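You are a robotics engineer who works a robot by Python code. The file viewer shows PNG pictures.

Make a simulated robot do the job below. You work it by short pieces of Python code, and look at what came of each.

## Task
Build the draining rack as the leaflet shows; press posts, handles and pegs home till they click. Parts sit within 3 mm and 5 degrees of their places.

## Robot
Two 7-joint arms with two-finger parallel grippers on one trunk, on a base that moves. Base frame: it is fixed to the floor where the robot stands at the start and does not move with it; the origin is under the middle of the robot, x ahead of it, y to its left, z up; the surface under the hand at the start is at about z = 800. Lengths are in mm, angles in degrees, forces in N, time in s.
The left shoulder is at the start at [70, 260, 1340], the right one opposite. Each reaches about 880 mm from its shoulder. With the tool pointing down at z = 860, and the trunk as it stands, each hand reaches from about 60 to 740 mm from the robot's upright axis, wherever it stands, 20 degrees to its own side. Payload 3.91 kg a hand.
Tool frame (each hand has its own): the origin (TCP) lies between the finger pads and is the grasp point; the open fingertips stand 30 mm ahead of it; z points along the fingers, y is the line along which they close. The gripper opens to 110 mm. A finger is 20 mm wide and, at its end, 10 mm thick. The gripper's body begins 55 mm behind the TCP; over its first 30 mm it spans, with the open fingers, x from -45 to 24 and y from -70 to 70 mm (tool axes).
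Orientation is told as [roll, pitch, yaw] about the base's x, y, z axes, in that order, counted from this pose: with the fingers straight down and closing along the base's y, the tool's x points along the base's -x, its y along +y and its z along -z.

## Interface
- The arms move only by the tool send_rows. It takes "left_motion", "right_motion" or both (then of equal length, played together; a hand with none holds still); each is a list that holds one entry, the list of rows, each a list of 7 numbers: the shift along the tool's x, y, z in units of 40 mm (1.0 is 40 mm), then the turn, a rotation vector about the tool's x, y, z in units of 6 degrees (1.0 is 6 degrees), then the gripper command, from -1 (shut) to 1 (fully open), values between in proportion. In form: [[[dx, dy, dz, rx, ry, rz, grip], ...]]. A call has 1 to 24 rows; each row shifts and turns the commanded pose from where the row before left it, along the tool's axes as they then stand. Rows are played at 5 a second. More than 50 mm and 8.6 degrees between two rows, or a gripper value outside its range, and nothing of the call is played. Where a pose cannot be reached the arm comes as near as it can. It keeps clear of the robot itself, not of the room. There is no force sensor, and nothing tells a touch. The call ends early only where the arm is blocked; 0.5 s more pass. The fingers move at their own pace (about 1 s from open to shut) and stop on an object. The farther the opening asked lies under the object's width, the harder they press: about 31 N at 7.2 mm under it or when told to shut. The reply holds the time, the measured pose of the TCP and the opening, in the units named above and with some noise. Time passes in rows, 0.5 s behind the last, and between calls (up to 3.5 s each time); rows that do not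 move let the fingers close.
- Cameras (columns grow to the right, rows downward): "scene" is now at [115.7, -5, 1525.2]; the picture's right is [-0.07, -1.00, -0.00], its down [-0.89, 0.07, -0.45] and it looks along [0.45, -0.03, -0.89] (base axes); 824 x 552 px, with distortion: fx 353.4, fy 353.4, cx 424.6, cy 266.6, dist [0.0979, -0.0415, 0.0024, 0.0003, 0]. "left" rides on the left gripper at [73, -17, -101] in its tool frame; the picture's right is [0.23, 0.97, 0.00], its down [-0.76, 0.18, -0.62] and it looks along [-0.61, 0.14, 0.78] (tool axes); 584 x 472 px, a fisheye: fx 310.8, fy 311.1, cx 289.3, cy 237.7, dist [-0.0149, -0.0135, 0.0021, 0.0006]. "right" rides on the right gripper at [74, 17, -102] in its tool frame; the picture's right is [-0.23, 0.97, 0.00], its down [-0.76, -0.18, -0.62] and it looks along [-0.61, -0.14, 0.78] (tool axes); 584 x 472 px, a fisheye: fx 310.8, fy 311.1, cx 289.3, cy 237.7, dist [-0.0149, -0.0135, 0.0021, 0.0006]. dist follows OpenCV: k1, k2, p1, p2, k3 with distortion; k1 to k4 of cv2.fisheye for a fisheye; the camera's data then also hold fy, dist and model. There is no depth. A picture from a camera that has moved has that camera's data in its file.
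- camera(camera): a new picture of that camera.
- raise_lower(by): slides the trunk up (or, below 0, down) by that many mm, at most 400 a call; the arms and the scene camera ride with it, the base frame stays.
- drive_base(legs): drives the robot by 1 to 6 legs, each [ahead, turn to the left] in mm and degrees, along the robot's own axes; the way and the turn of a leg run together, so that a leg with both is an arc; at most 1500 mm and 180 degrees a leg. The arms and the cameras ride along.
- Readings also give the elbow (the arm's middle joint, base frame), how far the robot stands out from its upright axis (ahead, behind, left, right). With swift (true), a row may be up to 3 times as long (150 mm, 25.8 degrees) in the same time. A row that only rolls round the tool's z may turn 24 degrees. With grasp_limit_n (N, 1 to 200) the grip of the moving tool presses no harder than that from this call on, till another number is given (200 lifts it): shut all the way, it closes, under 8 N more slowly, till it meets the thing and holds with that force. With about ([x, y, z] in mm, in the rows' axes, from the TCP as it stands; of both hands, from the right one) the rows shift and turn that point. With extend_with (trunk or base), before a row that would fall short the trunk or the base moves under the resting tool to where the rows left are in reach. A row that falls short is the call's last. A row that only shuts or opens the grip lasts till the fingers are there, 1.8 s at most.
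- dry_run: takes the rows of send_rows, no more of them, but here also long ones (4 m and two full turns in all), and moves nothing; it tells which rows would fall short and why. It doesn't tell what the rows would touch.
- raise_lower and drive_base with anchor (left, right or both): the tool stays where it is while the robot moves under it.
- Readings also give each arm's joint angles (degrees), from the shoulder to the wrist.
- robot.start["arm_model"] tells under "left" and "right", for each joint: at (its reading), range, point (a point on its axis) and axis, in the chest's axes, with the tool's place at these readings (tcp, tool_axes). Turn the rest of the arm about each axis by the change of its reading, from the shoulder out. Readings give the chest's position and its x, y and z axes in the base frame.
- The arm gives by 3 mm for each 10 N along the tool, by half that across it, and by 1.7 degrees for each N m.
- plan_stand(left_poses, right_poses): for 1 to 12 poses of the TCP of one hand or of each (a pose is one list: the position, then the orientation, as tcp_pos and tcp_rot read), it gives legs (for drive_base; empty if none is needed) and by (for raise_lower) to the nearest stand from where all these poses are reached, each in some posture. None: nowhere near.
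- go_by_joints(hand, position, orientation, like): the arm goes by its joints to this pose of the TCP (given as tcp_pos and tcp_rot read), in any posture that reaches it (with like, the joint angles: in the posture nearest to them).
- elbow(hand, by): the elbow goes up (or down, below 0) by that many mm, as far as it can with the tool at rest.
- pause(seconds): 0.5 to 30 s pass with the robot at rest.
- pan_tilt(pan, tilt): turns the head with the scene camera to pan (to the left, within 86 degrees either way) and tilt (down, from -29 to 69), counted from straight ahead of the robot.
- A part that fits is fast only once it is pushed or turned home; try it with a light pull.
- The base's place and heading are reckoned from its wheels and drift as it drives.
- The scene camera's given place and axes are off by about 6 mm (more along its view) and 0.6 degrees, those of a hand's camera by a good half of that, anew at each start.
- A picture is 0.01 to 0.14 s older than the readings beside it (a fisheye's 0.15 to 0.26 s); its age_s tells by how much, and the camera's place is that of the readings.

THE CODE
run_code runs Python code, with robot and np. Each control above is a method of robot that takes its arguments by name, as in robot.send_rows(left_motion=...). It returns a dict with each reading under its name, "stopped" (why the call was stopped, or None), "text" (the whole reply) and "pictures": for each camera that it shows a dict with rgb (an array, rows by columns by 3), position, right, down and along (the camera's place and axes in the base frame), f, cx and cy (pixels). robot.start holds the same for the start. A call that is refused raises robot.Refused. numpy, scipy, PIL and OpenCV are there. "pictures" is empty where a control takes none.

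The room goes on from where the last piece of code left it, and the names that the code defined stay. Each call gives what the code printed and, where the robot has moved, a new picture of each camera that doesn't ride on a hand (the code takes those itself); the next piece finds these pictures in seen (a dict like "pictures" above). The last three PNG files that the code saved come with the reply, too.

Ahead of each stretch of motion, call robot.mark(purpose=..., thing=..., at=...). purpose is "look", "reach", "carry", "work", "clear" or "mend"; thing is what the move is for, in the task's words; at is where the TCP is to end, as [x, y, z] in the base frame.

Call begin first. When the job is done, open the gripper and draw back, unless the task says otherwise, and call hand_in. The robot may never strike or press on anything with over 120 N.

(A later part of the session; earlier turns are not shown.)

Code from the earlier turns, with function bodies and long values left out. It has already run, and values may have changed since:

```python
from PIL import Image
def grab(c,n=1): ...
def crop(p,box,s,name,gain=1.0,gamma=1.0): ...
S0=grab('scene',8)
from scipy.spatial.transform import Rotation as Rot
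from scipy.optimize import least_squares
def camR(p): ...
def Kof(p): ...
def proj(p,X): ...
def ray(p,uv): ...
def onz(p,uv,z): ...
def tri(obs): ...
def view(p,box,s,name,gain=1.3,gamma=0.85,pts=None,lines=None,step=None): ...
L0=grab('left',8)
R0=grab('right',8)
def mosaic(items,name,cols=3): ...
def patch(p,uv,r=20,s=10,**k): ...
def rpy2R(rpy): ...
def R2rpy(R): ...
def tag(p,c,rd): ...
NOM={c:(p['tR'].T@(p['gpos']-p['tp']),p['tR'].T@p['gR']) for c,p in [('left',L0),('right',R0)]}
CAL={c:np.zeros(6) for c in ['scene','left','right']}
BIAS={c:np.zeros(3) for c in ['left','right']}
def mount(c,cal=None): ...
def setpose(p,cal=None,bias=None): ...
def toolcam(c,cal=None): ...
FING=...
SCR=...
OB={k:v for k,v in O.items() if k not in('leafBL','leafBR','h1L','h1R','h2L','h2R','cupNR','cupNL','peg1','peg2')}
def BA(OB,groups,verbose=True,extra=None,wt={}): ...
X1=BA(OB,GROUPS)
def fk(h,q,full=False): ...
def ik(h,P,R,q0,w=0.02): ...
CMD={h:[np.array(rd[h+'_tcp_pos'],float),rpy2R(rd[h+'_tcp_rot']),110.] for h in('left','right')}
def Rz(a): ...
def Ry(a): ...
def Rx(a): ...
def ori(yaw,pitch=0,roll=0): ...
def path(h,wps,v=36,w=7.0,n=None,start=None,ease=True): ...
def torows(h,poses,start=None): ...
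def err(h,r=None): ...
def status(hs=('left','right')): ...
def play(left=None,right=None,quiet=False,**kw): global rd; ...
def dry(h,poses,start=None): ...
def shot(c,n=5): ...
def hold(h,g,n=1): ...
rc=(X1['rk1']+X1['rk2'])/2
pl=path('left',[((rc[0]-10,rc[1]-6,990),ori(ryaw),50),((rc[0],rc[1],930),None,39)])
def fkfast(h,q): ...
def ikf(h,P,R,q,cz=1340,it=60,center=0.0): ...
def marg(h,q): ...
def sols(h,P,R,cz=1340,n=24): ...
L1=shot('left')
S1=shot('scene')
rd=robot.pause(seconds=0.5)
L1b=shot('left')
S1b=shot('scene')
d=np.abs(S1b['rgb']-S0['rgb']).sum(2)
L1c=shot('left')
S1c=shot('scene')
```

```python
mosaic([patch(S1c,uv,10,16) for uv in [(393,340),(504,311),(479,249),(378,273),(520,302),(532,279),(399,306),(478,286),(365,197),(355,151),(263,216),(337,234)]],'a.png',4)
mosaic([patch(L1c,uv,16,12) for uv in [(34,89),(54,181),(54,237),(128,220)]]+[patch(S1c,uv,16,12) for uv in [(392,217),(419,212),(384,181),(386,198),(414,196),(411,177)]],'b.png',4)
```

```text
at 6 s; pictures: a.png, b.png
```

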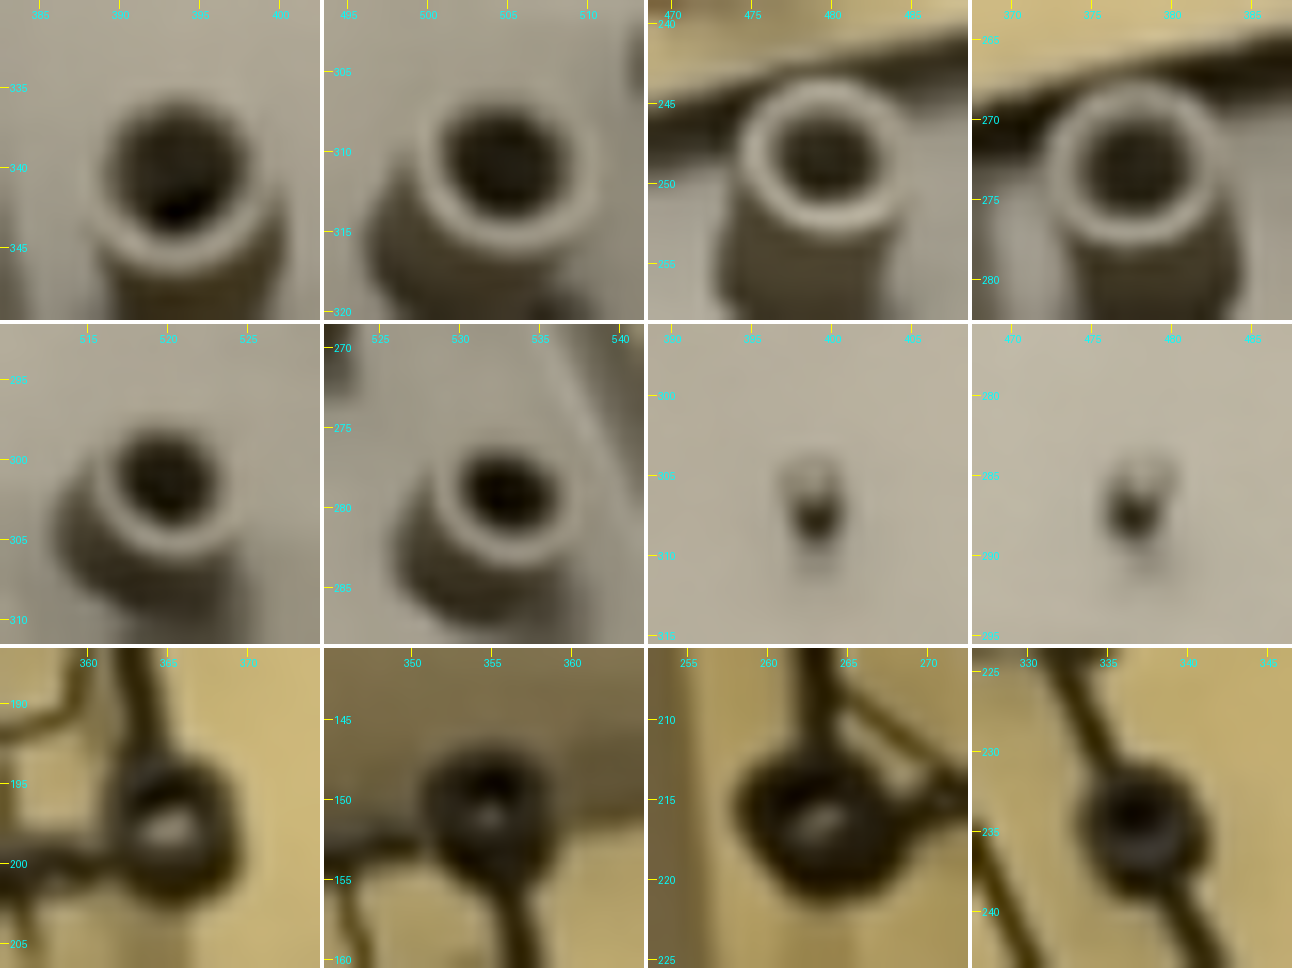

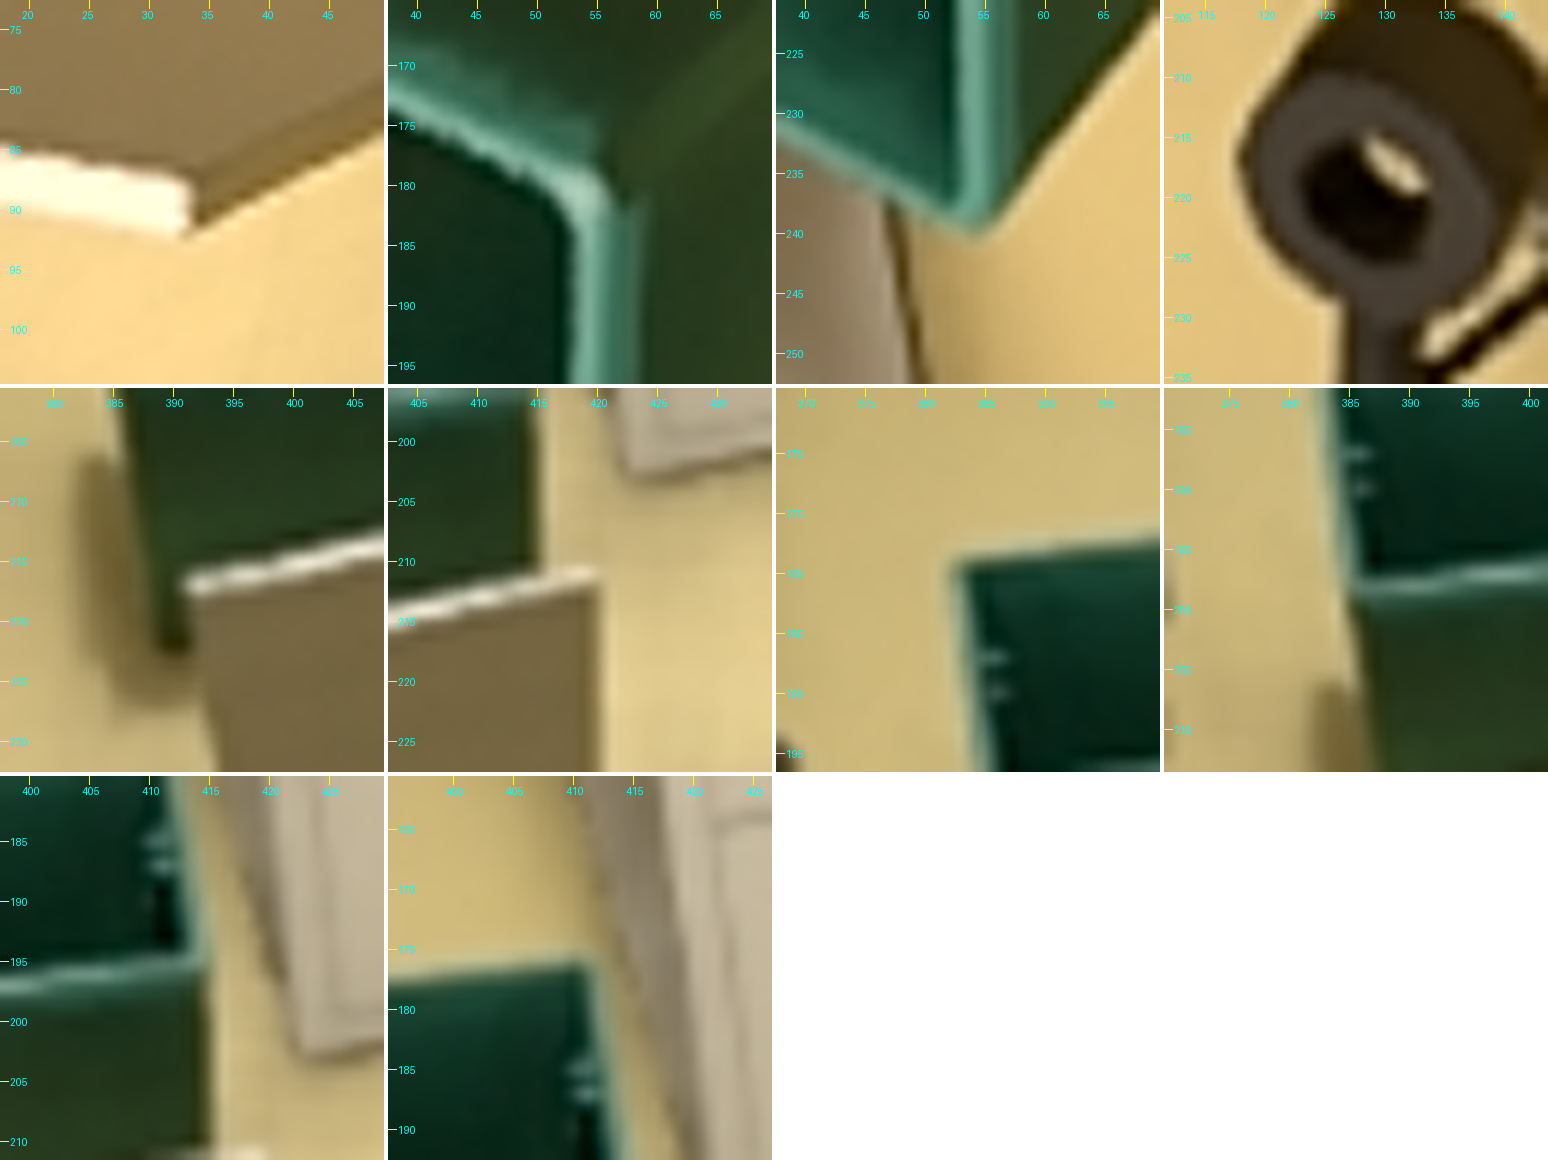

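```python
def add(k,p,uv): OB.setdefault(k,[]).append((p,uv))
for k,uv in dict(A=(393.6,340.2),B=(504.8,310.6),C=(479.6,248.3),D=(377.7,272.8),E=(519.9,301.3),F=(532.9,279.1),s1=(398.8,304.8),s2=(478.3,284.8),bkNR=(365,196.4),bkNL=(262.4,215.3),divL=(391.2,217),divR=(420.1,211)).items(): add(k,S1c,uv)
add('bkNR',L1c,(128.3,220.1)); add('divL',L1c,(33.5,89.8))
OB['rk1n']=[(L1c,(251.6,167.3)),(S1c,(336.8,234.2))]; OB['rk2n']=[(L1c,(444.3,202.0)),(S1c,(261.3,265.3))]
OB['cupNL']=[(L1c,(54.5,181)),(S1c,(385.7,198.3))]; OB['cupFL']=[(L1c,(54.3,238.5)),(S1c,(382.3,178.8))]
GROUPS=[['A','B','C','D'],['E','F'],['s1','s2'],['p1thin','p1thick','p2thick','p3thick','p4thick','p3thin','p4thin'],['rk1','rk2','rk1n','rk2n'],['bkNR','bkNL','bkFL'],['divR','divL'],['cupNL','cupFL']]
X1=BA(OB,GROUPS)
rc=(X1['rk1n']+X1['rk2n'])/2; d=X1['rk2n']-X1['rk1n']; ryaw=np.degrees(np.arctan2(d[1],d[0]))-90; print(rc,ryaw,np.linalg.norm(d))
qL=np.array(rd['left_joint angles'])
for z in (930,868): print(ikf('left',(rc[0],rc[1],z),ori(ryaw),qL,cz=1336)[:2])
for q,pts in sols('left',(rc[0],rc[1],868),ori(ryaw)): print(q.round(0),marg('left',q),pts[3])
dry('left',path('left',[((rc[0],rc[1],915),ori(ryaw),39),((rc[0],rc[1],868),None,39)]))
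```

```text
cost 39.2798948758841 {'scene': array([-1.62,  4.5 ,  2.62,  0.05,  0.03, -0.2 ]), 'left': array([ 8.15, -4.85, -1.17, -0.08,  0.17, -0.2 ]), 'right': array([-0.53, -2.28,  1.9 , -0.06, -0.21,  0.05])} {'left': array([-0.15,  0.23,  0.56]), 'right': array([ 0.2 , -0.27, -0.47])} [ 23.1  -62.36  24.79  45.17   9.4   29.94]
A [302.04  42.38 834.85] [-0.2  0.3] [-0.   0.4] [-0.1 -0. ] [0.2 0.1]
B [ 347.28 -183.73  834.74] [0.2 0.3] [-0.3 -0.1] [0.7 0.4] [0.2 0.2]
C [ 495.36 -154.18  834.86] [0.2 0. ] [0.6 0. ] [-0.1 -0. ] [ 0.3 -0.1]
D [450.33  72.31 834.8 ] [-0.   0.1] [ 0.1 -0.1] [ 0. -0.]
E [ 370.86 -221.49  821.68] [0.  0.1] [0. 0.] [-0.1 -0.1] [-0.1 -0.2]
F [ 418.97 -258.76  821.68] [0.3 0.5] [0.  0.1] [0.1 0.2] [-0.1  0. ]
s1 [381.73  31.01 815.01] [-0.   0.1] [-0.2 -0.2] [0.3 0.4] [0.  0.2]
s2 [ 416.22 -141.84  815.06] [-0.2  0.2] [-0.   0.3] [-0.3 -0.1] [-0.1  0. ]
p1thin [ 553.83 -330.33  815.78] [ 0.1 -0.3] [ 0.1 -0.4] [0.  0.1]
p1thick [ 347.66 -376.38  815.77] [-0.5 -0.3] [-0.1 -0.4] [-0.2  0.1]
p2thick [ 356.54 -419.26  815.77] [-0.1  0.3] [-0.2 -0.3] [0.1 0.4]
p3thick [ 366.26 -462.3   815.76] [-0.1  0. ] [-0.1  0. ]
p4thick [ 376.2  -505.73  815.74] [-0.1 -0.3] [-0.1 -0.2]
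p3thin [ 573.69 -416.17  815.74] [-0.  -0.2] [-0.1  0.1] [ 0.  -0.2]
p4thin [ 582.99 -459.4   815.74] [-0.1 -0.1] [-0.2  0. ] [ 0.  -0.1]
tabcorR [ 365.88 -555.69  788.64] [0. 0.] [ 0. -0.]
rk1 [565.9   98.79 805.19] [-0. -0.] [0. 0.]
rk2 [505.37 264.17 805.16] [ 0.1 -0.4] [ 0.2 -0.3]
bkNR [646.7   98.46 846.08] [0.2 0.9] [-0.7  0.2] [0. 0.] [ 0.2 -0.3]
bkNL [605.85 324.75 845.96] [-0.2 -0.2] [0.3 0.4] [0.7 0.5]
bkFL [754.4  350.43 845.94] [0.2 0.3] [0.6 0.4]
divR [549.97 -25.15 912.15] [-0.1 -0.2] [ 0.1 -0.2] [-0.5 -0.3] [-0.2 -0.4]
divL [537.77  34.94 911.94] [ 0.2 -0. ] [ 0.  -0.8] [-0.1  0.2] [-0.3  0.2]
rk1n [573.82 169.8  805.18] [ 0.1 -0.1] [ 0.1 -0.4]
rk2n [502.13 332.36 805.24] [-0.2 -0.2] [-0.5 -0.1]
cupNL [604.24  47.56 890.37] [-0.1 -0.1] [-0.4 -0.3]
cupFL [657.8   51.96 890.47] [0.1 0.1] [0.5 0.2]
[537.97 251.08 805.21] 23.79609920909408 177.664523415903
(array([ 100.74,   17.89, -147.  ,   92.87,  -36.32,    7.62, -172.  ]), np.float64(3.15506410893873))
(array([  92.36,   15.88, -147.  ,   85.95,  -34.64,    4.71, -172.  ]), np.float64(10.54556594348652))
[ 71.  29. -98.  77. -69. -13. 161.] 10.610774204240585 [ 395.4   414.74 1220.8 ]
[  21.    0.   -3.   86.    4. -107.   23.] 8.003588548399534 [232.98 260.01 997.36]
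[  22.    4.  -14.   85.   30. -108.    6.] 7.092218011138442 [ 241.18  279.58 1001.93]
[  88.  -23.  136.   83.   43.    3. -128.] 0.0 [ 425.28  132.17 1303.75]
left hand would fall short: row 3, 5 (row 3: joint 3, 7 at its end (1 is at the shoulder); short by 9.0 mm and 0.0 degrees; another posture of the arm reaches the last pose; with extend_with the robot looks for a place from which the rows are in reach)
at 6 s; pictures: scene
```

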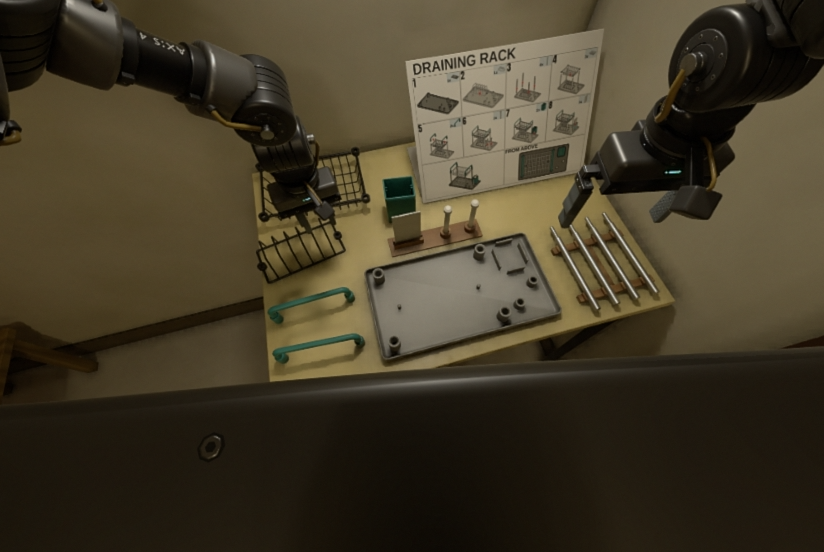

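```python
sc=(X1['s1']+X1['s2'])/2; d=X1['s1']-X1['s2']; tyaw=np.degrees(np.arctan2(d[1],d[0]))-90; print(sc,tyaw)
for cz in (1336,1280,1230):
    for pit in (-20,-10,0,10,20):
        q,e,_=ikf('left',(rc[0],rc[1],868),ori(ryaw,pit),qL,cz=cz,center=15)
        q2,e2,_=ikf('left',(sc[0],sc[1],872),ori(tyaw,pit),q,cz=cz,center=15)
        print(cz,pit,q.round(0),round(e,1),'|',q2.round(0),round(e2,1))
```

```text
[398.97 -55.42 815.03] 11.284127835406338
1336 -20 [  87.   20. -137.   95.  -45.  -26. -172.] 0.0 | [  76.  -19. -122.   88.  -74.  -30. -146.] 0.0
1336 -10 [  92.   17. -146.   91.  -36.   -9. -172.] 0.0 | [  77.  -15. -120.   87.  -68.  -20. -154.] 0.0
1336 0 [  92.   16. -147.   86.  -35.    5. -172.] 10.5 | [  79.  -13. -120.   84.  -62.   -8. -161.] 0.0
1336 10 [  92.   16. -147.   80.  -34.   17. -172.] 22.5 | [  81.  -13. -123.   79.  -56.    6. -165.] 0.0
1336 20 [  90.   16. -147.   74.  -32.   30. -172.] 34.4 | [  82.  -13. -128.   74.  -49.   21. -168.] 0.0
1280 -20 [  91.   25. -127.  102.  -56.  -26. -171.] 0.0 | [  86.  -21. -121.   97.  -74.  -22. -138.] 0.0
1280 -10 [  97.   21. -140.   98.  -44.   -9. -172.] 0.0 | [  87.  -16. -119.   95.  -68.  -14. -147.] 0.0
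1280 0 [ 100.   18. -147.   92.  -36.    7. -172.] 3.8 | [  87.  -13. -118.   92.  -63.   -4. -154.] 0.0
1280 10 [  99.   17. -147.   87.  -36.   20. -172.] 16.0 | [  88.  -11. -120.   87.  -57.    9. -160.] 0.0
1280 20 [  97.   17. -147.   80.  -34.   32. -172.] 28.2 | [  88.  -11. -124.   82.  -51.   22. -163.] 0.0
1230 -20 [  97.   26. -126.  107.  -61.  -23. -167.] 0.0 | [  95.  -22. -119.  103.  -73.  -16. -134.] 0.0
1230 -10 [ 101.   25. -132.  102.  -53.   -8. -172.] 0.0 | [  95.  -16. -117.  101.  -67.   -8. -142.] 0.0
1230 0 [ 106.   19. -146.   97.  -39.   10. -172.] 0.0 | [  95.  -13. -116.   97.  -63.    1. -150.] 0.0
1230 10 [ 105.   19. -147.   91.  -37.   23. -172.] 11.3 | [  94.  -10. -117.   93.  -58.   12. -156.] 0.0
1230 20 [ 104.   19. -147.   85.  -36.   34. -172.] 23.7 | [  94.  -10. -121.   87.  -52.   25. -160.] 0.0
at 6 s; pictures: none, as the robot has not moved
```

```python
def rackmodel(c,yaw,zt=53,R=None):
    R=Rz(yaw) if R is None else R; L=[]
    for y in (-65,-39,-13,13,39,65):
        pts=np.array([(-44,y,-4),(-29,y,zt),(29,y,zt),(44,y,-4)],float); L.append(np.vstack([np.linspace(pts[i],pts[i+1],6) for i in range(3)]))
    pts=np.array([(-44,-88,-4),(-44,88,-4),(44,88,-4),(44,-88,-4),(-44,-88,-4)],float); L.append(np.vstack([np.linspace(pts[i],pts[i+1],8) for i in range(4)]))
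    for y in(-88,88): L.append(circ((0,y,0),4.5))
    return [l@R.T+c for l in L]
def circ(c,r,n=24,R=np.eye(3)):
    t=np.linspace(0,2*np.pi,n+1); return np.array(c)+np.c_[r*np.cos(t),r*np.sin(t),0*t]@R.T
view(L1c,(220,90,480,280),6,'a.png',lines=[proj(L1c,l) for l in rackmodel(rc,ryaw)])
```

```text
at 6 s; pictures: a.png
```

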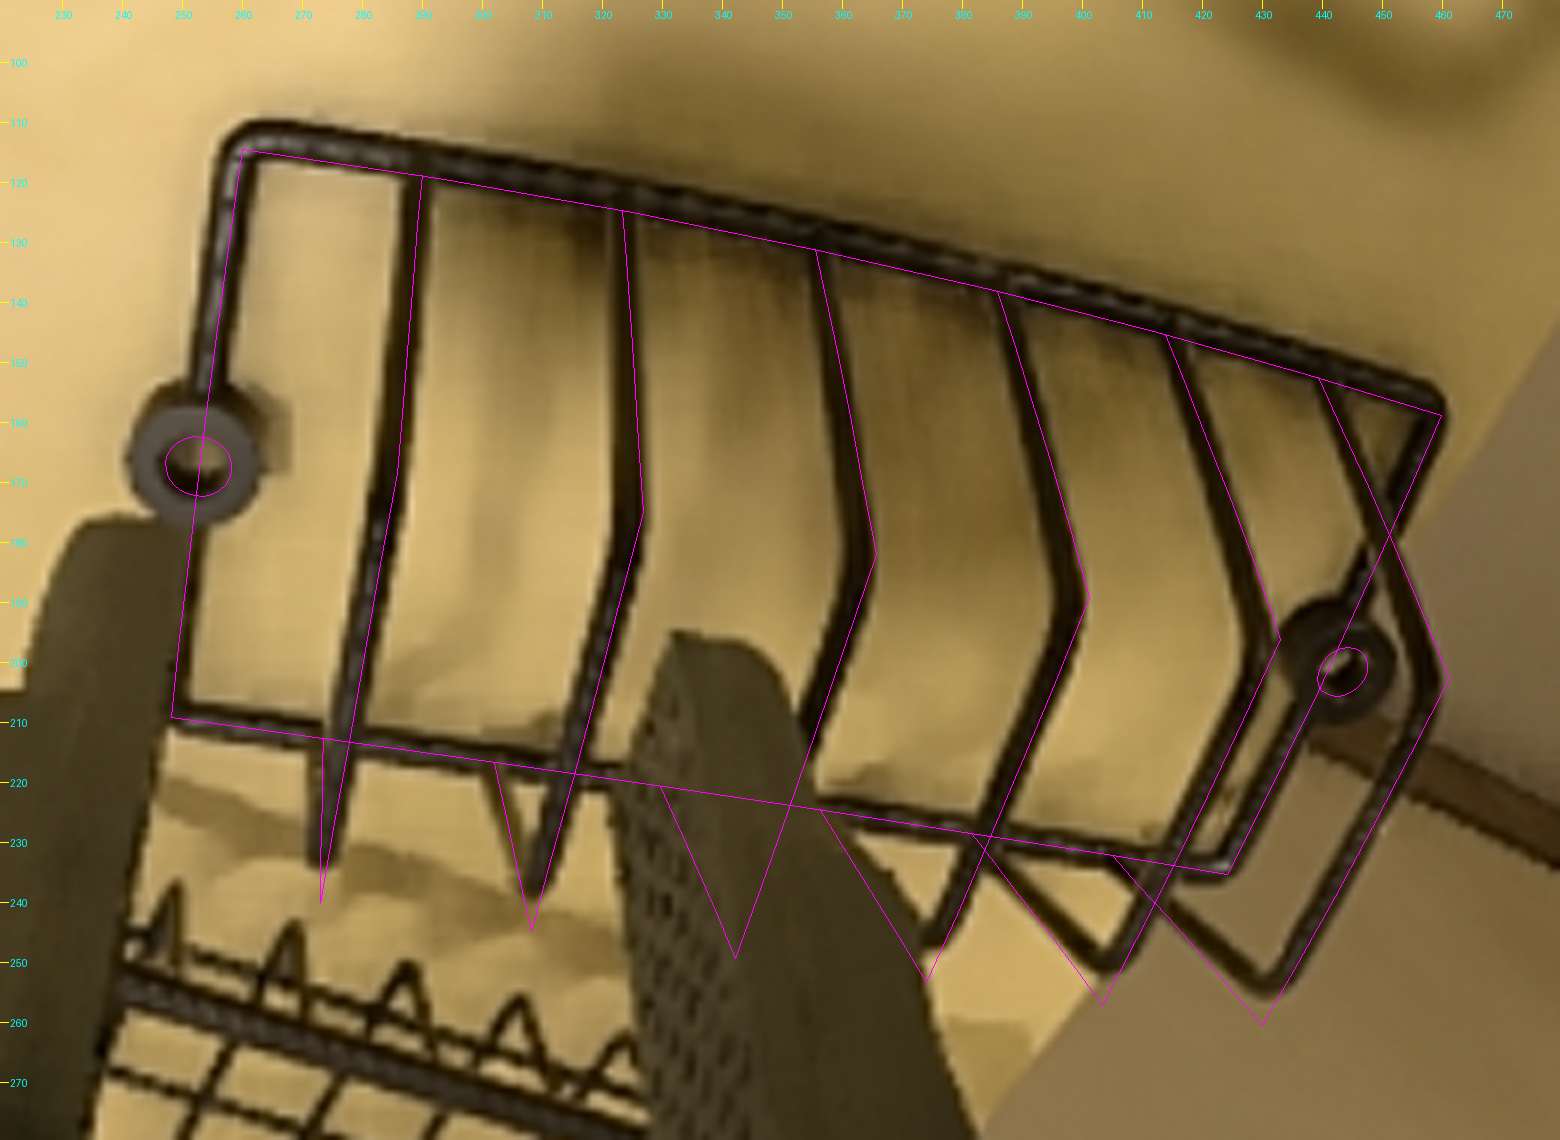

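```python
Rg=ori(ryaw,-14); bar=np.array([rc[0],rc[1],856.]); Pg=bar-10*Rg[:,2]
robot.mark(purpose='reach',thing='plate rack',at=Pg.tolist())
pl=path('left',[(Pg+[0,0,38],Rg,39)],v=30); dry('left',pl+path('left',[(Pg,Rg,39)],start=pl[-1]))
play(left=pl)
L2=shot('left')
def fingers(gap,P,R):
    L=[]
    for s in(-1,1): L.append(np.array([(10,s*gap/2,-20),(10,s*gap/2,30),(-10,s*gap/2,30),(-10,s*gap/2,-20)])@R.T+P)
    return L
view(L2,(120,60,480,320),4,'a.png',lines=[proj(L2,l) for l in rackmodel(rc,ryaw,51)])
```

```text
every row is in reach
left [537.3, 252.2, 902.2] [-0.1, -14.0, 23.9] gap 38.8 err [ 1.54  2.09 -1.5 ] [-0.09 -0.04  0.08] q [93.2, 22.2, -136.0, 98.1, -47.0, -16.8, -172.2] elb [426.2, 383.5, 1331.1]
 t 7.3 chest [1.4, 0.6, 1332.0] stopped None
at 7 s; pictures: scene, a.png
```

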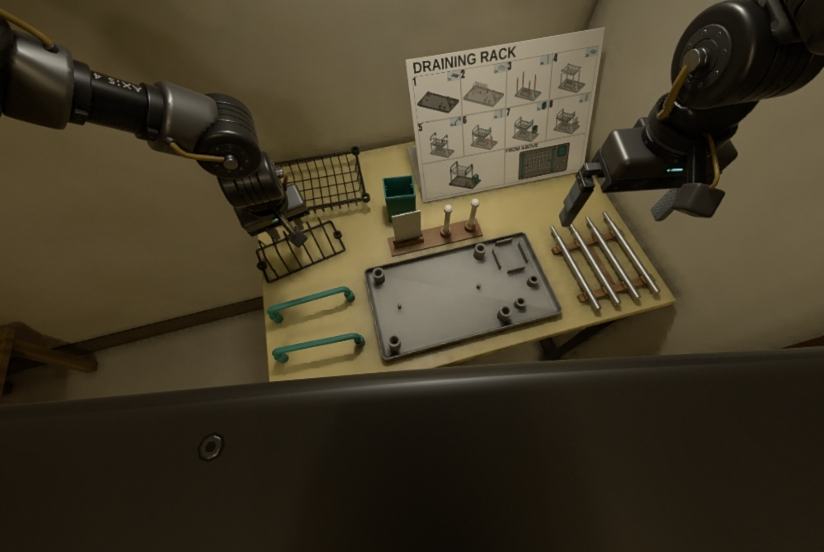

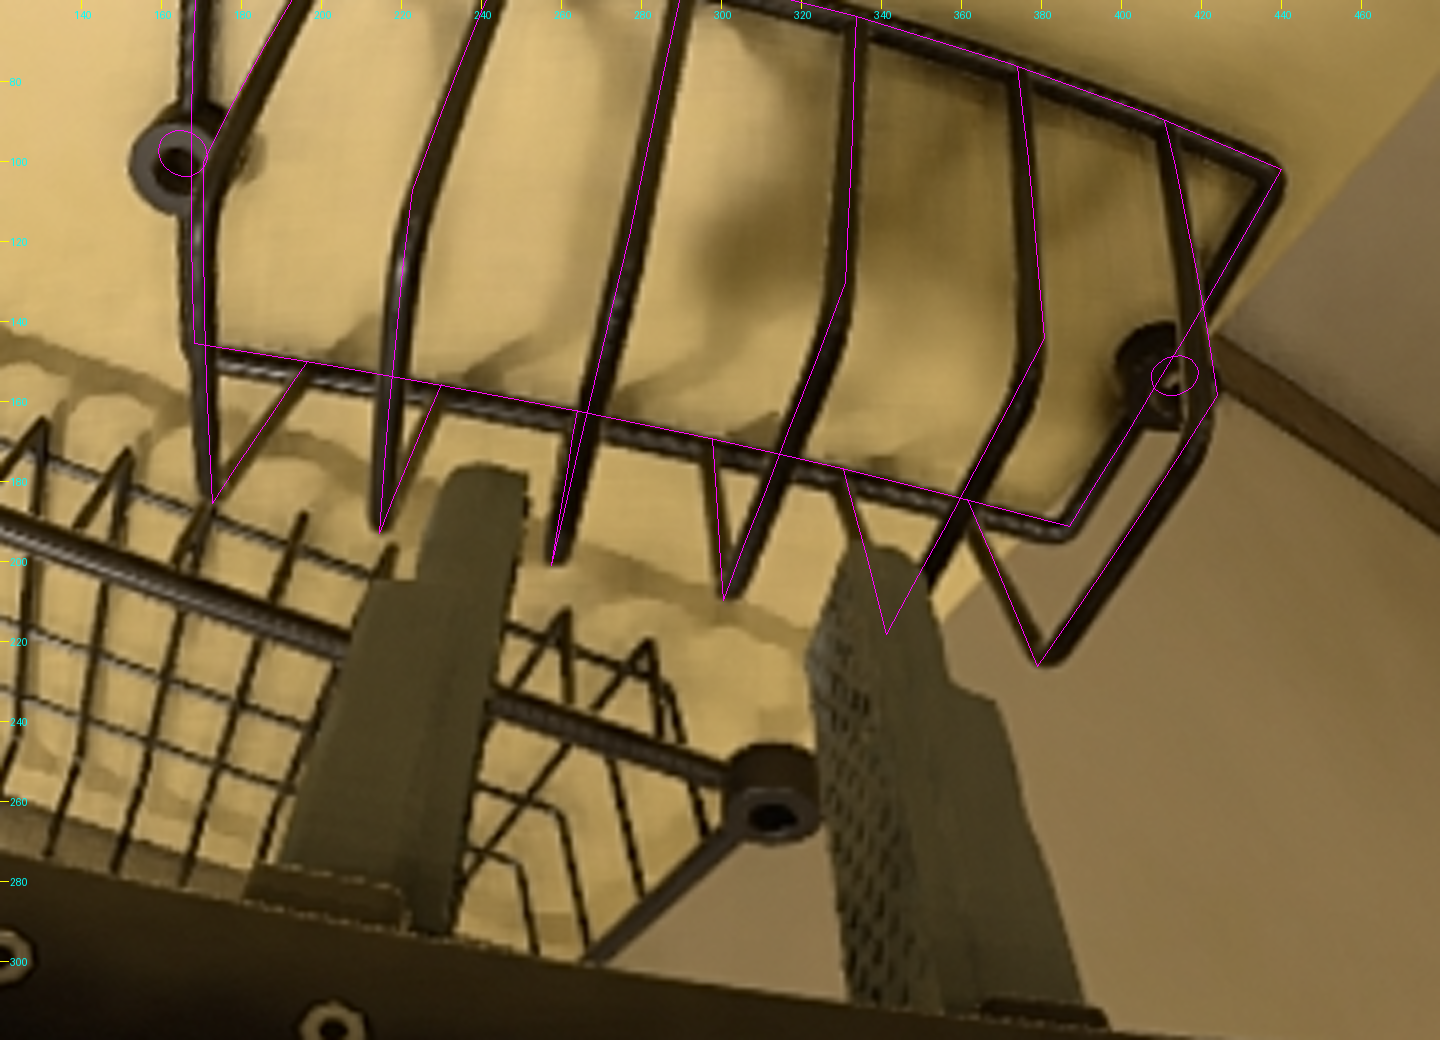

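```python
L2b=shot('left')
for p in (L0,L1,L1b,L1c,L2,L2b): print(p['tR'].T@(p['gpos']-p['tp']),np.degrees(Rot.from_matrix(NOM['left'][1].T@p['tR'].T@p['gR']).as_rotvec()),p['age_s'],p['gpos'])
view(L2b,(120,30,480,290),4,'a.png',lines=[proj(L2b,l) for l in rackmodel(rc,ryaw,51)],pts=proj(L2b,X1['bkFL']))
print(np.abs(L2b['rgb']-L2['rgb']).mean())
```

```text
[  72.8  -14.  -101.5] [0. 0. 0.] 0.231 [ 239.5   36.2 1215.6]
[  71.52  -14.26 -103.05] [ 0.05  0.06 -0.08] 0.229 [ 472.7   142.42 1031.3 ]
[  71.62  -14.25 -102.95] [ 0.04  0.06 -0.07] 0.24 [ 472.6  142.4 1031.3]
[  71.62  -14.25 -102.95] [ 0.04  0.06 -0.07] 0.24 [ 472.6  142.4 1031.3]
[  73.52  -15.35 -102.3 ] [-0.03 -0.09  0.02] 0.227 [455.6 199.4 983.7]
[  73.52  -15.35 -102.3 ] [-0.03 -0.09  0.02] 0.227 [455.6 199.4 983.7]
0.9071777532698707
at 7 s; pictures: a.png
```

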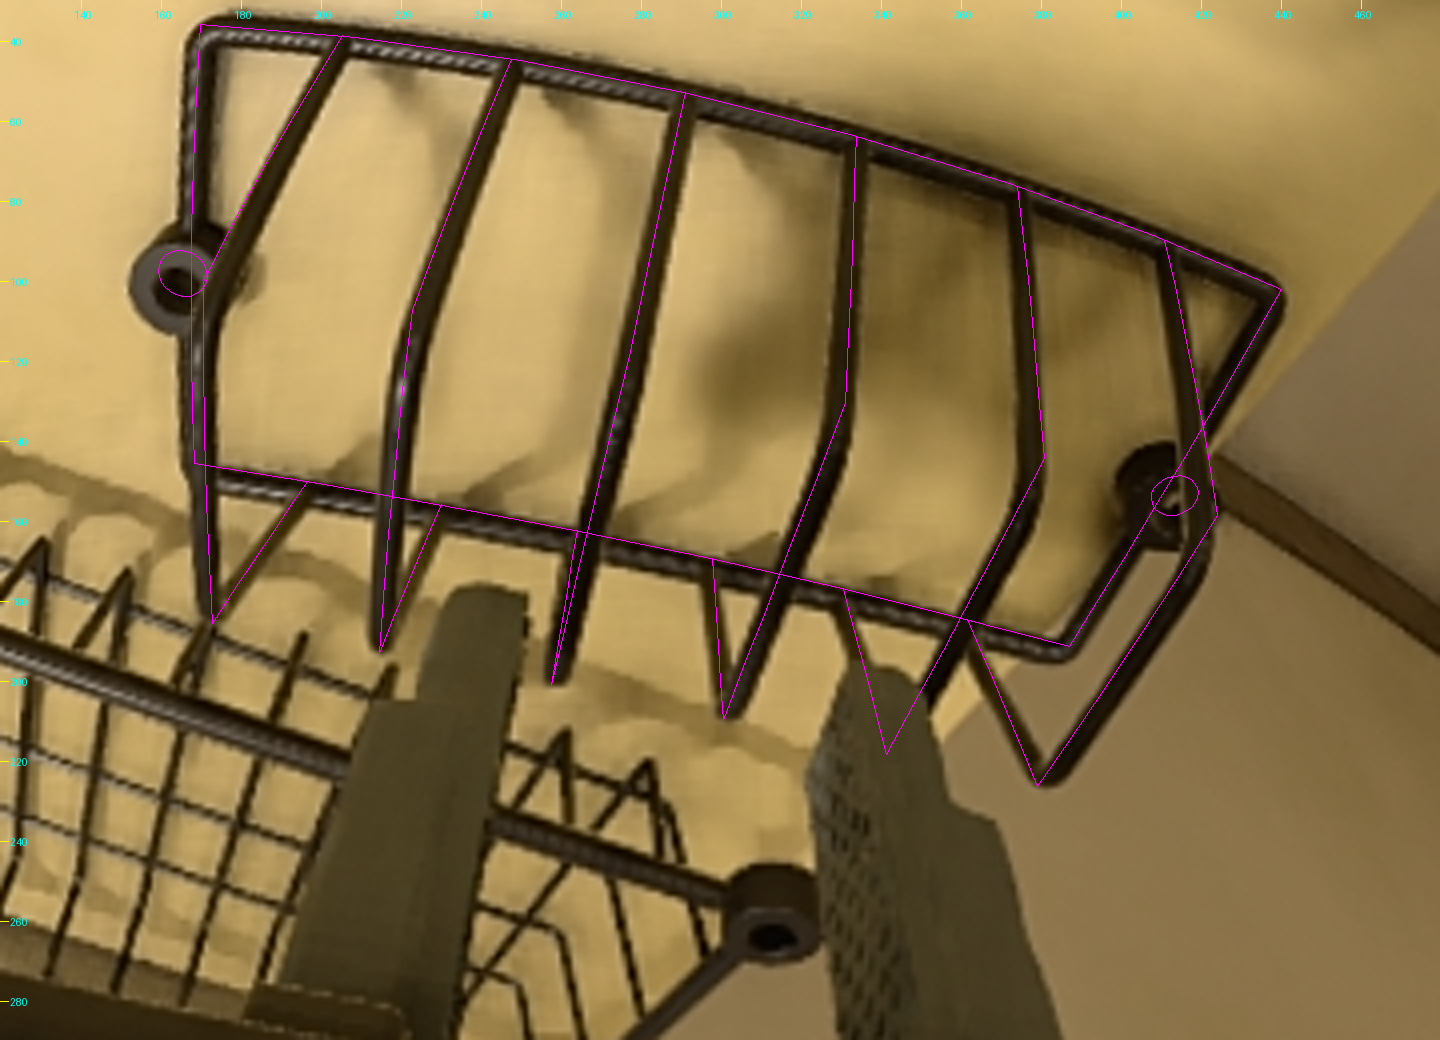

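```python
OFFS={'left':[p['tR'].T@(p['gpos']-p['tp']) for p in (L0,L1,L2)]+[np.array([73.,-17,-101])],'right':[R0['tR'].T@(R0['gpos']-R0['tp']),np.array([74.,17,-102])]}
def mount(c,cal=None,bias=None):
    k=(cal or CAL)[c]; return NOM[c][0]+(bias or BIAS)[c]+k[:3], NOM[c][1]@Rot.from_rotvec(np.radians(k[3:])).as_matrix()
def setpose(p,cal=None,bias=None):
    c=p['cam']; k=(cal or CAL)[c]; R=p['gR']@Rot.from_rotvec(np.radians(k[3:])).as_matrix()
    if c=='scene': pos=p['gpos']+p['gR']@k[:3]
    else:
        p['tR']=p['gR']@NOM[c][1].T; pos=p['gpos']+p['tR']@k[:3]; p['tp']=p['gpos']-p['tR']@(NOM[c][0]+(bias or BIAS)[c])
    p['position']=pos; p['right'],p['down'],p['along']=R.T
    return p
def toolcam(c,cal=None,bias=None):
    p=dict(L0 if c=='left' else R0); t,M=mount(c,cal,bias); p['position']=t; p['right'],p['down'],p['along']=M.T; return p
def BA(OB,groups,verbose=True,extra=None,wt={}):
    keys=list(OB); Xi=np.array([tri(OB[k])[0] for k in keys])
    pics={id(p):p for k in keys for p,_ in OB[k]}
    KS={i:[(k,uv) for k in keys for q,uv in OB[k] if q is p] for i,p in pics.items()}
    x0=np.r_[CAL['scene'],CAL['left'],CAL['right'],BIAS['left'],BIAS['right'],[23,-62,25,45,9.5,30],Xi.ravel()]
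    def un(x):
        cal={'scene':x[:6],'left':x[6:12],'right':x[12:18]}; b={'left':x[18:21],'right':x[21:24]}
        return cal,b,x[24:30],dict(zip(keys,x[30:].reshape(-1,3)))
    def f(x):
        cal,b,g,X=un(x); res=[]
        for i,p in pics.items():
            setpose(p,cal,b); ks=KS[i]
            e=proj(p,[X[k] for k,_ in ks])-np.array([uv for _,uv in ks])
            res+=list((e/0.4*np.array([wt.get(k,1) for k,_ in ks])[:,None]).ravel())
        for c in FING:
            tc=toolcam(c,cal,b)
            PP=np.array([(np.sign(a[0])*g[4],a[1],g[5]) for a,_ in FING[c]])
            res+=list(((proj(tc,PP)-np.array([uv for _,uv in FING[c]]))/0.6).ravel())
            res+=list(((proj(tc,[(g[0],y,g[1]) for y in(-g[3],-g[2],g[2],g[3])])-np.array(SCR[c]))/0.4).ravel())
            res+=list(cal[c][:3]/4)+list(cal[c][3:]/0.35)+list((b[c]-(np.mean(OFFS[c],0)-NOM[c][0]))/(0.9/np.sqrt(len(OFFS[c]))))
        res+=[(g[4]-10)/0.5,(g[5]-30)/0.5]
        res+=list(cal['scene'][:3]/5)+list(cal['scene'][3:]/0.5)
        for G in groups:
            z=np.array([X[k][2] for k in G if k in X]); res+=list((z-z.mean())/0.3)
        if extra: res+=list(extra(X))
        return np.array(res)
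    s=least_squares(f,x0,loss='soft_l1',f_scale=2)
    cal,b,g,X=un(s.x); f(s.x)
    for c in CAL: CAL[c]=cal[c].copy()
    for c in BIAS: BIAS[c]=b[c].copy()
    print('cost',s.cost,CAL,BIAS,g)
    if verbose:
        for k in keys:
            if verbose is True or k in verbose: print(k,X[k],' '.join(str((proj(p,X[k])[0]-uv).round(1)) for p,uv in OB[k]))
    return X
def true(h):
    p=setpose(tag(grab(h,1),h,rd)); return p['tp'],p['tR']
def err(h,r=None):
    P,R=true(h); return P-CMD[h][0],np.degrees(Rot.from_matrix(R@CMD[h][1].T).as_rotvec())
def status(hs=('left','right')):
    for h in hs:
        p=tag(grab(h,1),h,rd); o=p['tR'].T@(p['gpos']-p['tp'])
        if np.abs(o-OFFS[h][-1]).max()>0.25: OFFS[h].append(o)
        setpose(p); P,R=p['tp'],p['tR']
        print(h,P,R2rpy(R),'gap',rd[h+'_finger_gap'],'err',P-CMD[h][0],np.degrees(Rot.from_matrix(R@CMD[h][1].T).as_rotvec()),'q',rd[h+'_joint angles'],'elb',rd[h+'_elbow'])
    print(' t',rd['time_s'],'chest',rd['chest position'],'stopped',rd['stopped'])
def rebase(h):
    P,R=true(h); CMD[h][0]=P; CMD[h][1]=R
add('rk1n',L2b,(164.3,100.3)); add('bkNL',L2b,(312.5,263.6))
X1=BA(OB,GROUPS)
status()
rc=(X1['rk1n']+X1['rk2n'])/2; d=X1['rk2n']-X1['rk1n']; ryaw=np.degrees(np.arctan2(d[1],d[0]))-90; print(rc,ryaw,np.linalg.norm(d))
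view(L2b,(120,30,480,290),4,'a.png',lines=[proj(L2b,l) for l in rackmodel(rc,ryaw,51)])
```

```text
cost 47.822474151439465 {'scene': array([-2.1 ,  6.05,  3.1 ,  0.27, -0.03, -0.16]), 'left': array([ 8.89, -3.52, -0.56, -0.36,  0.12, -0.26]), 'right': array([-0.66, -1.65,  2.73, -0.25, -0.13,  0.09])} {'left': array([-0.11, -1.32, -0.26]), 'right': array([ 0.68, -0.71, -0.62])} [ 23.58 -62.35  24.75  45.12   9.42  29.93]
A [303.29  43.42 835.13] [-0.1  0.4] [-0.   0.4] [-0.1 -0. ] [0.2 0.2]
B [ 348.52 -182.39  835.02] [0.2 0.3] [-0.4 -0.1] [0.8 0.4] [0.2 0.2]
C [ 496.73 -152.96  835.17] [0.2 0.1] [0.7 0. ] [-0.1  0. ] [ 0.3 -0.1]
D [451.6   73.43 835.11] [0.  0.1] [-0.  -0.1] [0.  0.1]
E [ 372.24 -220.22  821.69] [0.  0.1] [-0.  0.] [-0.  -0.1] [-0.1 -0.2]
F [ 420.39 -257.52  821.7 ] [0.3 0.5] [0.1 0.1] [0.1 0.2] [-0.1  0. ]
s1 [383.04  32.11 815.34] [-0.   0.2] [-0.2 -0.1] [0.2 0.4] [0.  0.2]
s2 [ 417.55 -140.6   815.38] [-0.2  0.3] [-0.1  0.4] [-0.2 -0.1] [-0.1  0. ]
p1thin [ 555.37 -329.14  816.12] [ 0.  -0.3] [ 0.2 -0.5] [-0.   0.1]
p1thick [ 349.01 -374.84  816.07] [-0.5 -0.3] [-0.2 -0.4] [-0.2  0.1]
p2thick [ 357.87 -417.66  816.08] [-0.1  0.2] [-0.3 -0.3] [0.2 0.4]
p3thick [ 367.6  -460.69  816.08] [-0.1 -0. ] [-0.1 -0. ]
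p4thick [ 377.54 -504.06  816.06] [-0.  -0.4] [-0.1 -0.3]
p3thin [ 575.29 -415.01  816.08] [-0.  -0.2] [-0. -0.] [-0.  -0.2]
p4thin [ 584.61 -458.25  816.08] [-0.1 -0.2] [-0.  -0.1] [-0. -0.]
tabcorR [ 367.62 -554.83  787.6 ] [0. 0.] [ 0. -0.]
rk1 [566.28  99.43 807.38] [-0.1  0.1] [ 0.2 -0.1]
rk2 [506.07 264.5  807.36] [ 0.2 -0.4] [ 0.4 -0.3]
bkNR [647.22  99.88 847.84] [0.5 0.9] [-0.4  0.1] [-0.2  0.2] [-0.1 -0.3]
bkNL [608.49 325.56 847.88] [-0.1 -0.9] [0.  1.3] [ 0.7 -0.2] [ 0.4 -0.5]
bkFL [755.55 351.43 847.79] [0.2 0.3] [0.6 0.5]
divR [551.04 -24.03 912.69] [-0.1 -0.2] [ 0.1 -0.1] [-0.6 -0.3] [-0.2 -0.3]
divL [538.66  36.14 912.46] [0.2 0. ] [-0.  -0.9] [-0.1  0.3] [-0.3  0.2]
rk1n [573.88 170.53 807.46] [-0.2 -0.6] [ 0.1 -0.2] [0.2 0.4]
rk2n [502.72 332.38 807.46] [-0.2 -0.1] [-0.4  0. ]
cupNL [605.7   48.61 890.66] [-0.1 -0.1] [-0.4 -0.2]
cupFL [659.73  53.   890.77] [0.1 0.1] [0.5 0.2]
left [536.61 251.65 902.58] [ -0.13 -14.04  23.82] gap 38.8 err [ 0.85  1.54 -1.13] [-0.1  -0.09 -0.01] q [93.2, 22.2, -136.0, 98.1, -47.0, -16.8, -172.2] elb [426.2, 383.5, 1331.1]
right [ 371.5  -266.49 1145.89] [ 0.   -0.11 -0.01] gap 110.0 err [ 0.9   0.91 -0.41] [ 0.   -0.01 -0.01] q [109.5, 44.5, -95.9, 142.0, -83.8, 14.7, -172.4] elb [344.5, -503.4, 1428.6]
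 t 7.3 chest [1.4, 0.6, 1332.0] stopped None
[538.3  251.46 807.46] 23.732919321673705 176.8086918688512
at 7 s; pictures: a.png
```

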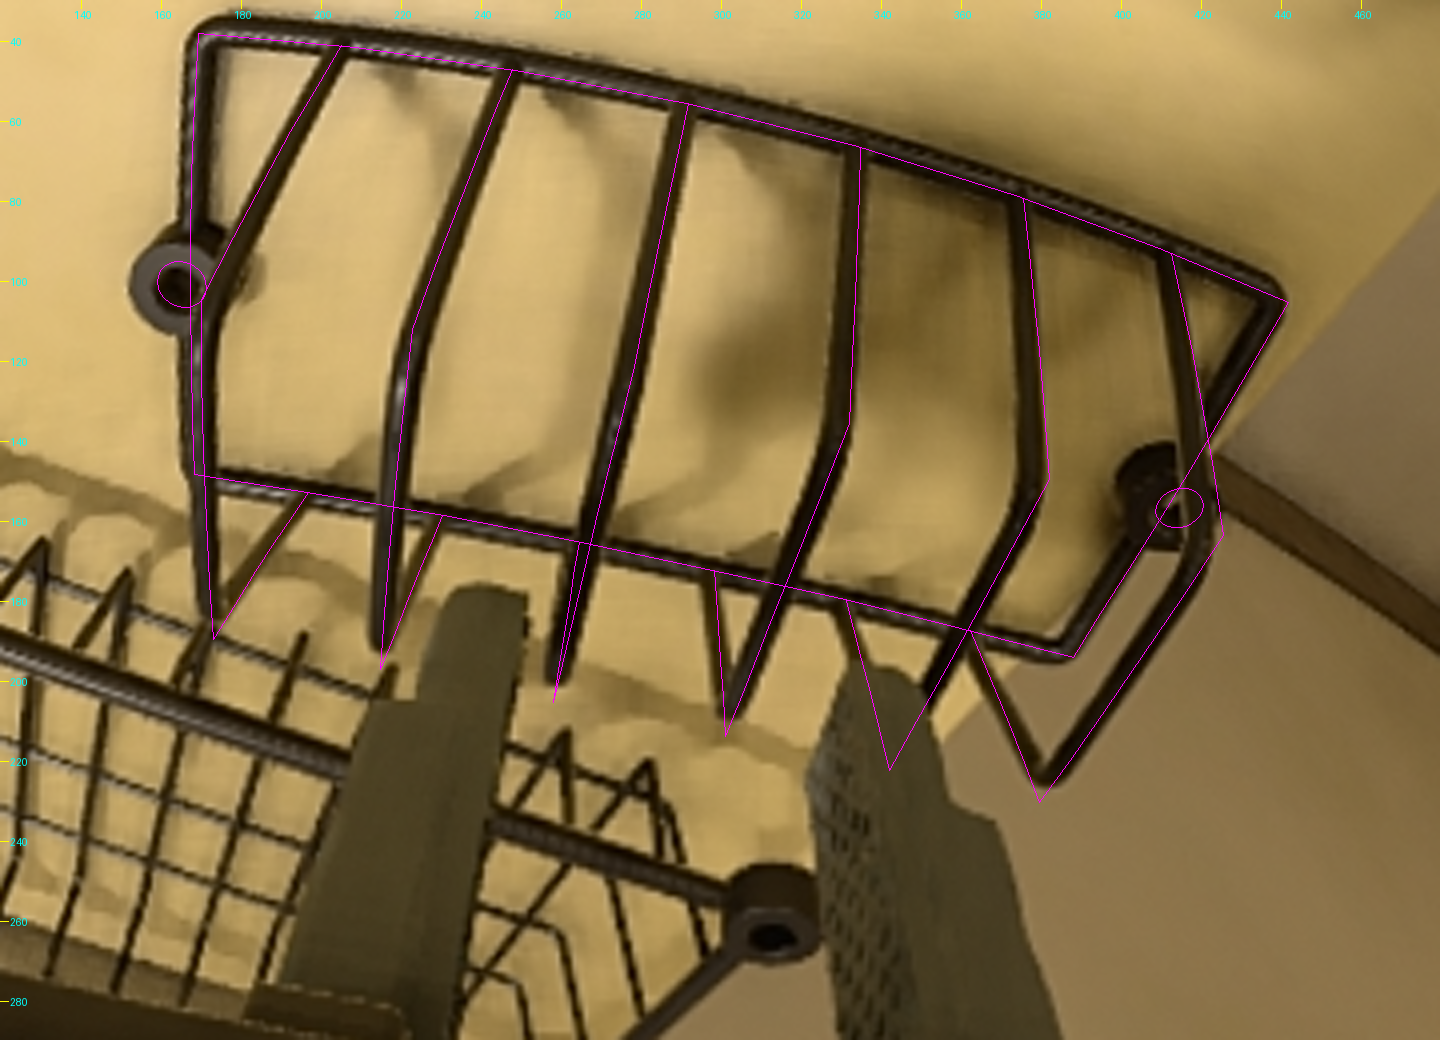

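```python
rebase('left')
Rg=ori(ryaw,-14); bar=np.array([rc[0],rc[1],857.]); Pg=bar-8*Rg[:,2]
play(left=path('left',[(Pg,Rg,39)],v=18)+[[Pg,Rg,0]])
L3=shot('left')
view(L3,(0,0,584,330),2.5,'a.png',lines=[proj(L3,l) for l in rackmodel(rc,ryaw,50)])
```

```text
left [536.13 249.66 865.61] [ -0.15 -14.06  23.84] gap 29.5 err [-0.39 -1.02  0.84] [-0.11 -0.11  0.07] q [89.0, 18.9, -140.5, 92.6, -40.9, -16.9, -173.2] elb [433.1, 362.4, 1306.7]
 t 9.2 chest [0.5, 0.0, 1339.3] stopped None
at 9 s; pictures: scene, a.png
```

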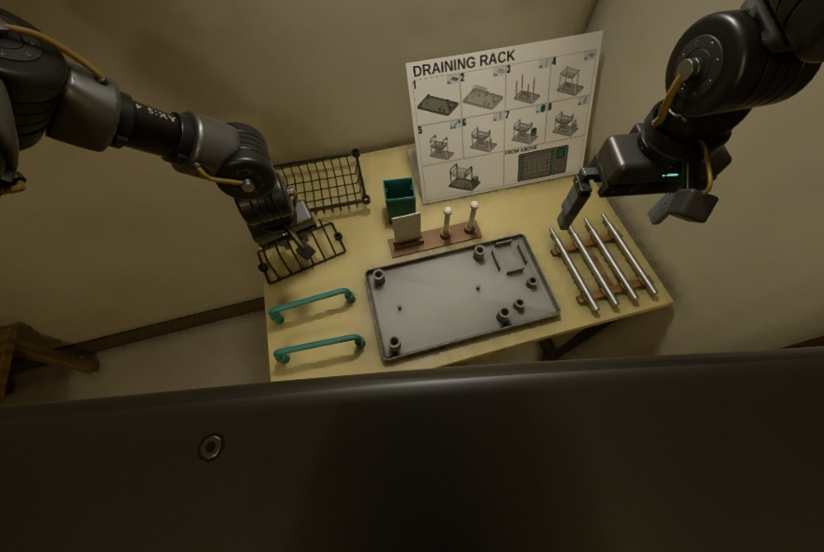

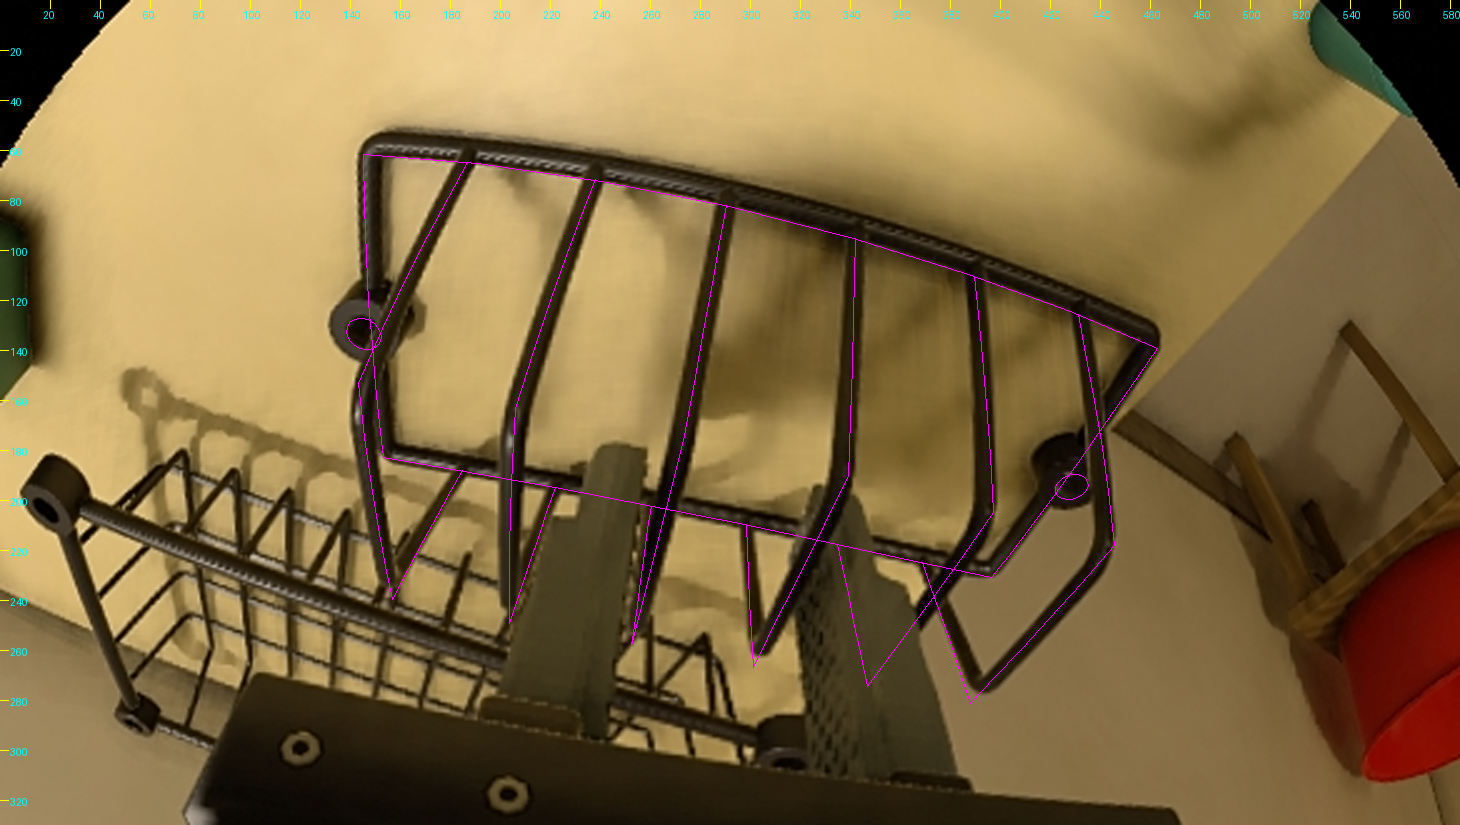

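```python
sc=(X1['s1']+X1['s2'])/2; d=X1['s1']-X1['s2']; tyaw=np.degrees(np.arctan2(d[1],d[0]))-90; print(sc,tyaw)
P0,R0_=CMD['left'][0].copy(),CMD['left'][1].copy()
off=Rz(-ryaw)@(P0-(rc+Rz(ryaw)@np.array([-1.5,0.5,0])))   # TCP from ring-top centre, rack axes
Rt=ori(tyaw,-14); Pt=np.array([sc[0],sc[1],0])+Rz(tyaw)@off+[0,0,807.5]
print(off,Pt)
robot.mark(purpose='carry',thing='plate rack',at=(Pt+[0,0,3]).tolist())
pl=path('left',[(P0+[-4,-3,45],None,0),((465,160,945),ori(19,-14),0),(Pt+[2,12,62],Rt,0),(Pt+[0,0,30],Rt,0)],v=34)
dry('left',pl)
play(left=pl)
L4=shot('left'); S4=shot('scene')
view(L4,(0,0,584,330),2.7,'a.png',pts=proj(L4,[X1[k] for k in ['s1','s2','A','B','C','D','E','F']]))
view(S4,(350,200,580,370),6,'b.png')
```

```text
[400.3  -54.24 815.36] 11.300079363574696
[-0.44 -0.5  57.3 ] [399.97 -54.82 864.8 ]
every row is in reach
left [399.75 -55.88 894.  ] [  0.01 -14.09  11.43] gap 29.4 err [-0.22 -1.07 -0.8 ] [ 0.03 -0.09  0.13] q [82.9, -19.0, -123.7, 91.4, -66.8, -19.2, -146.3] elb [414.0, 111.6, 1279.7]
 t 12.6 chest [0.3, -0.4, 1339.2] stopped None
at 13 s; pictures: scene, a.png, b.png
```

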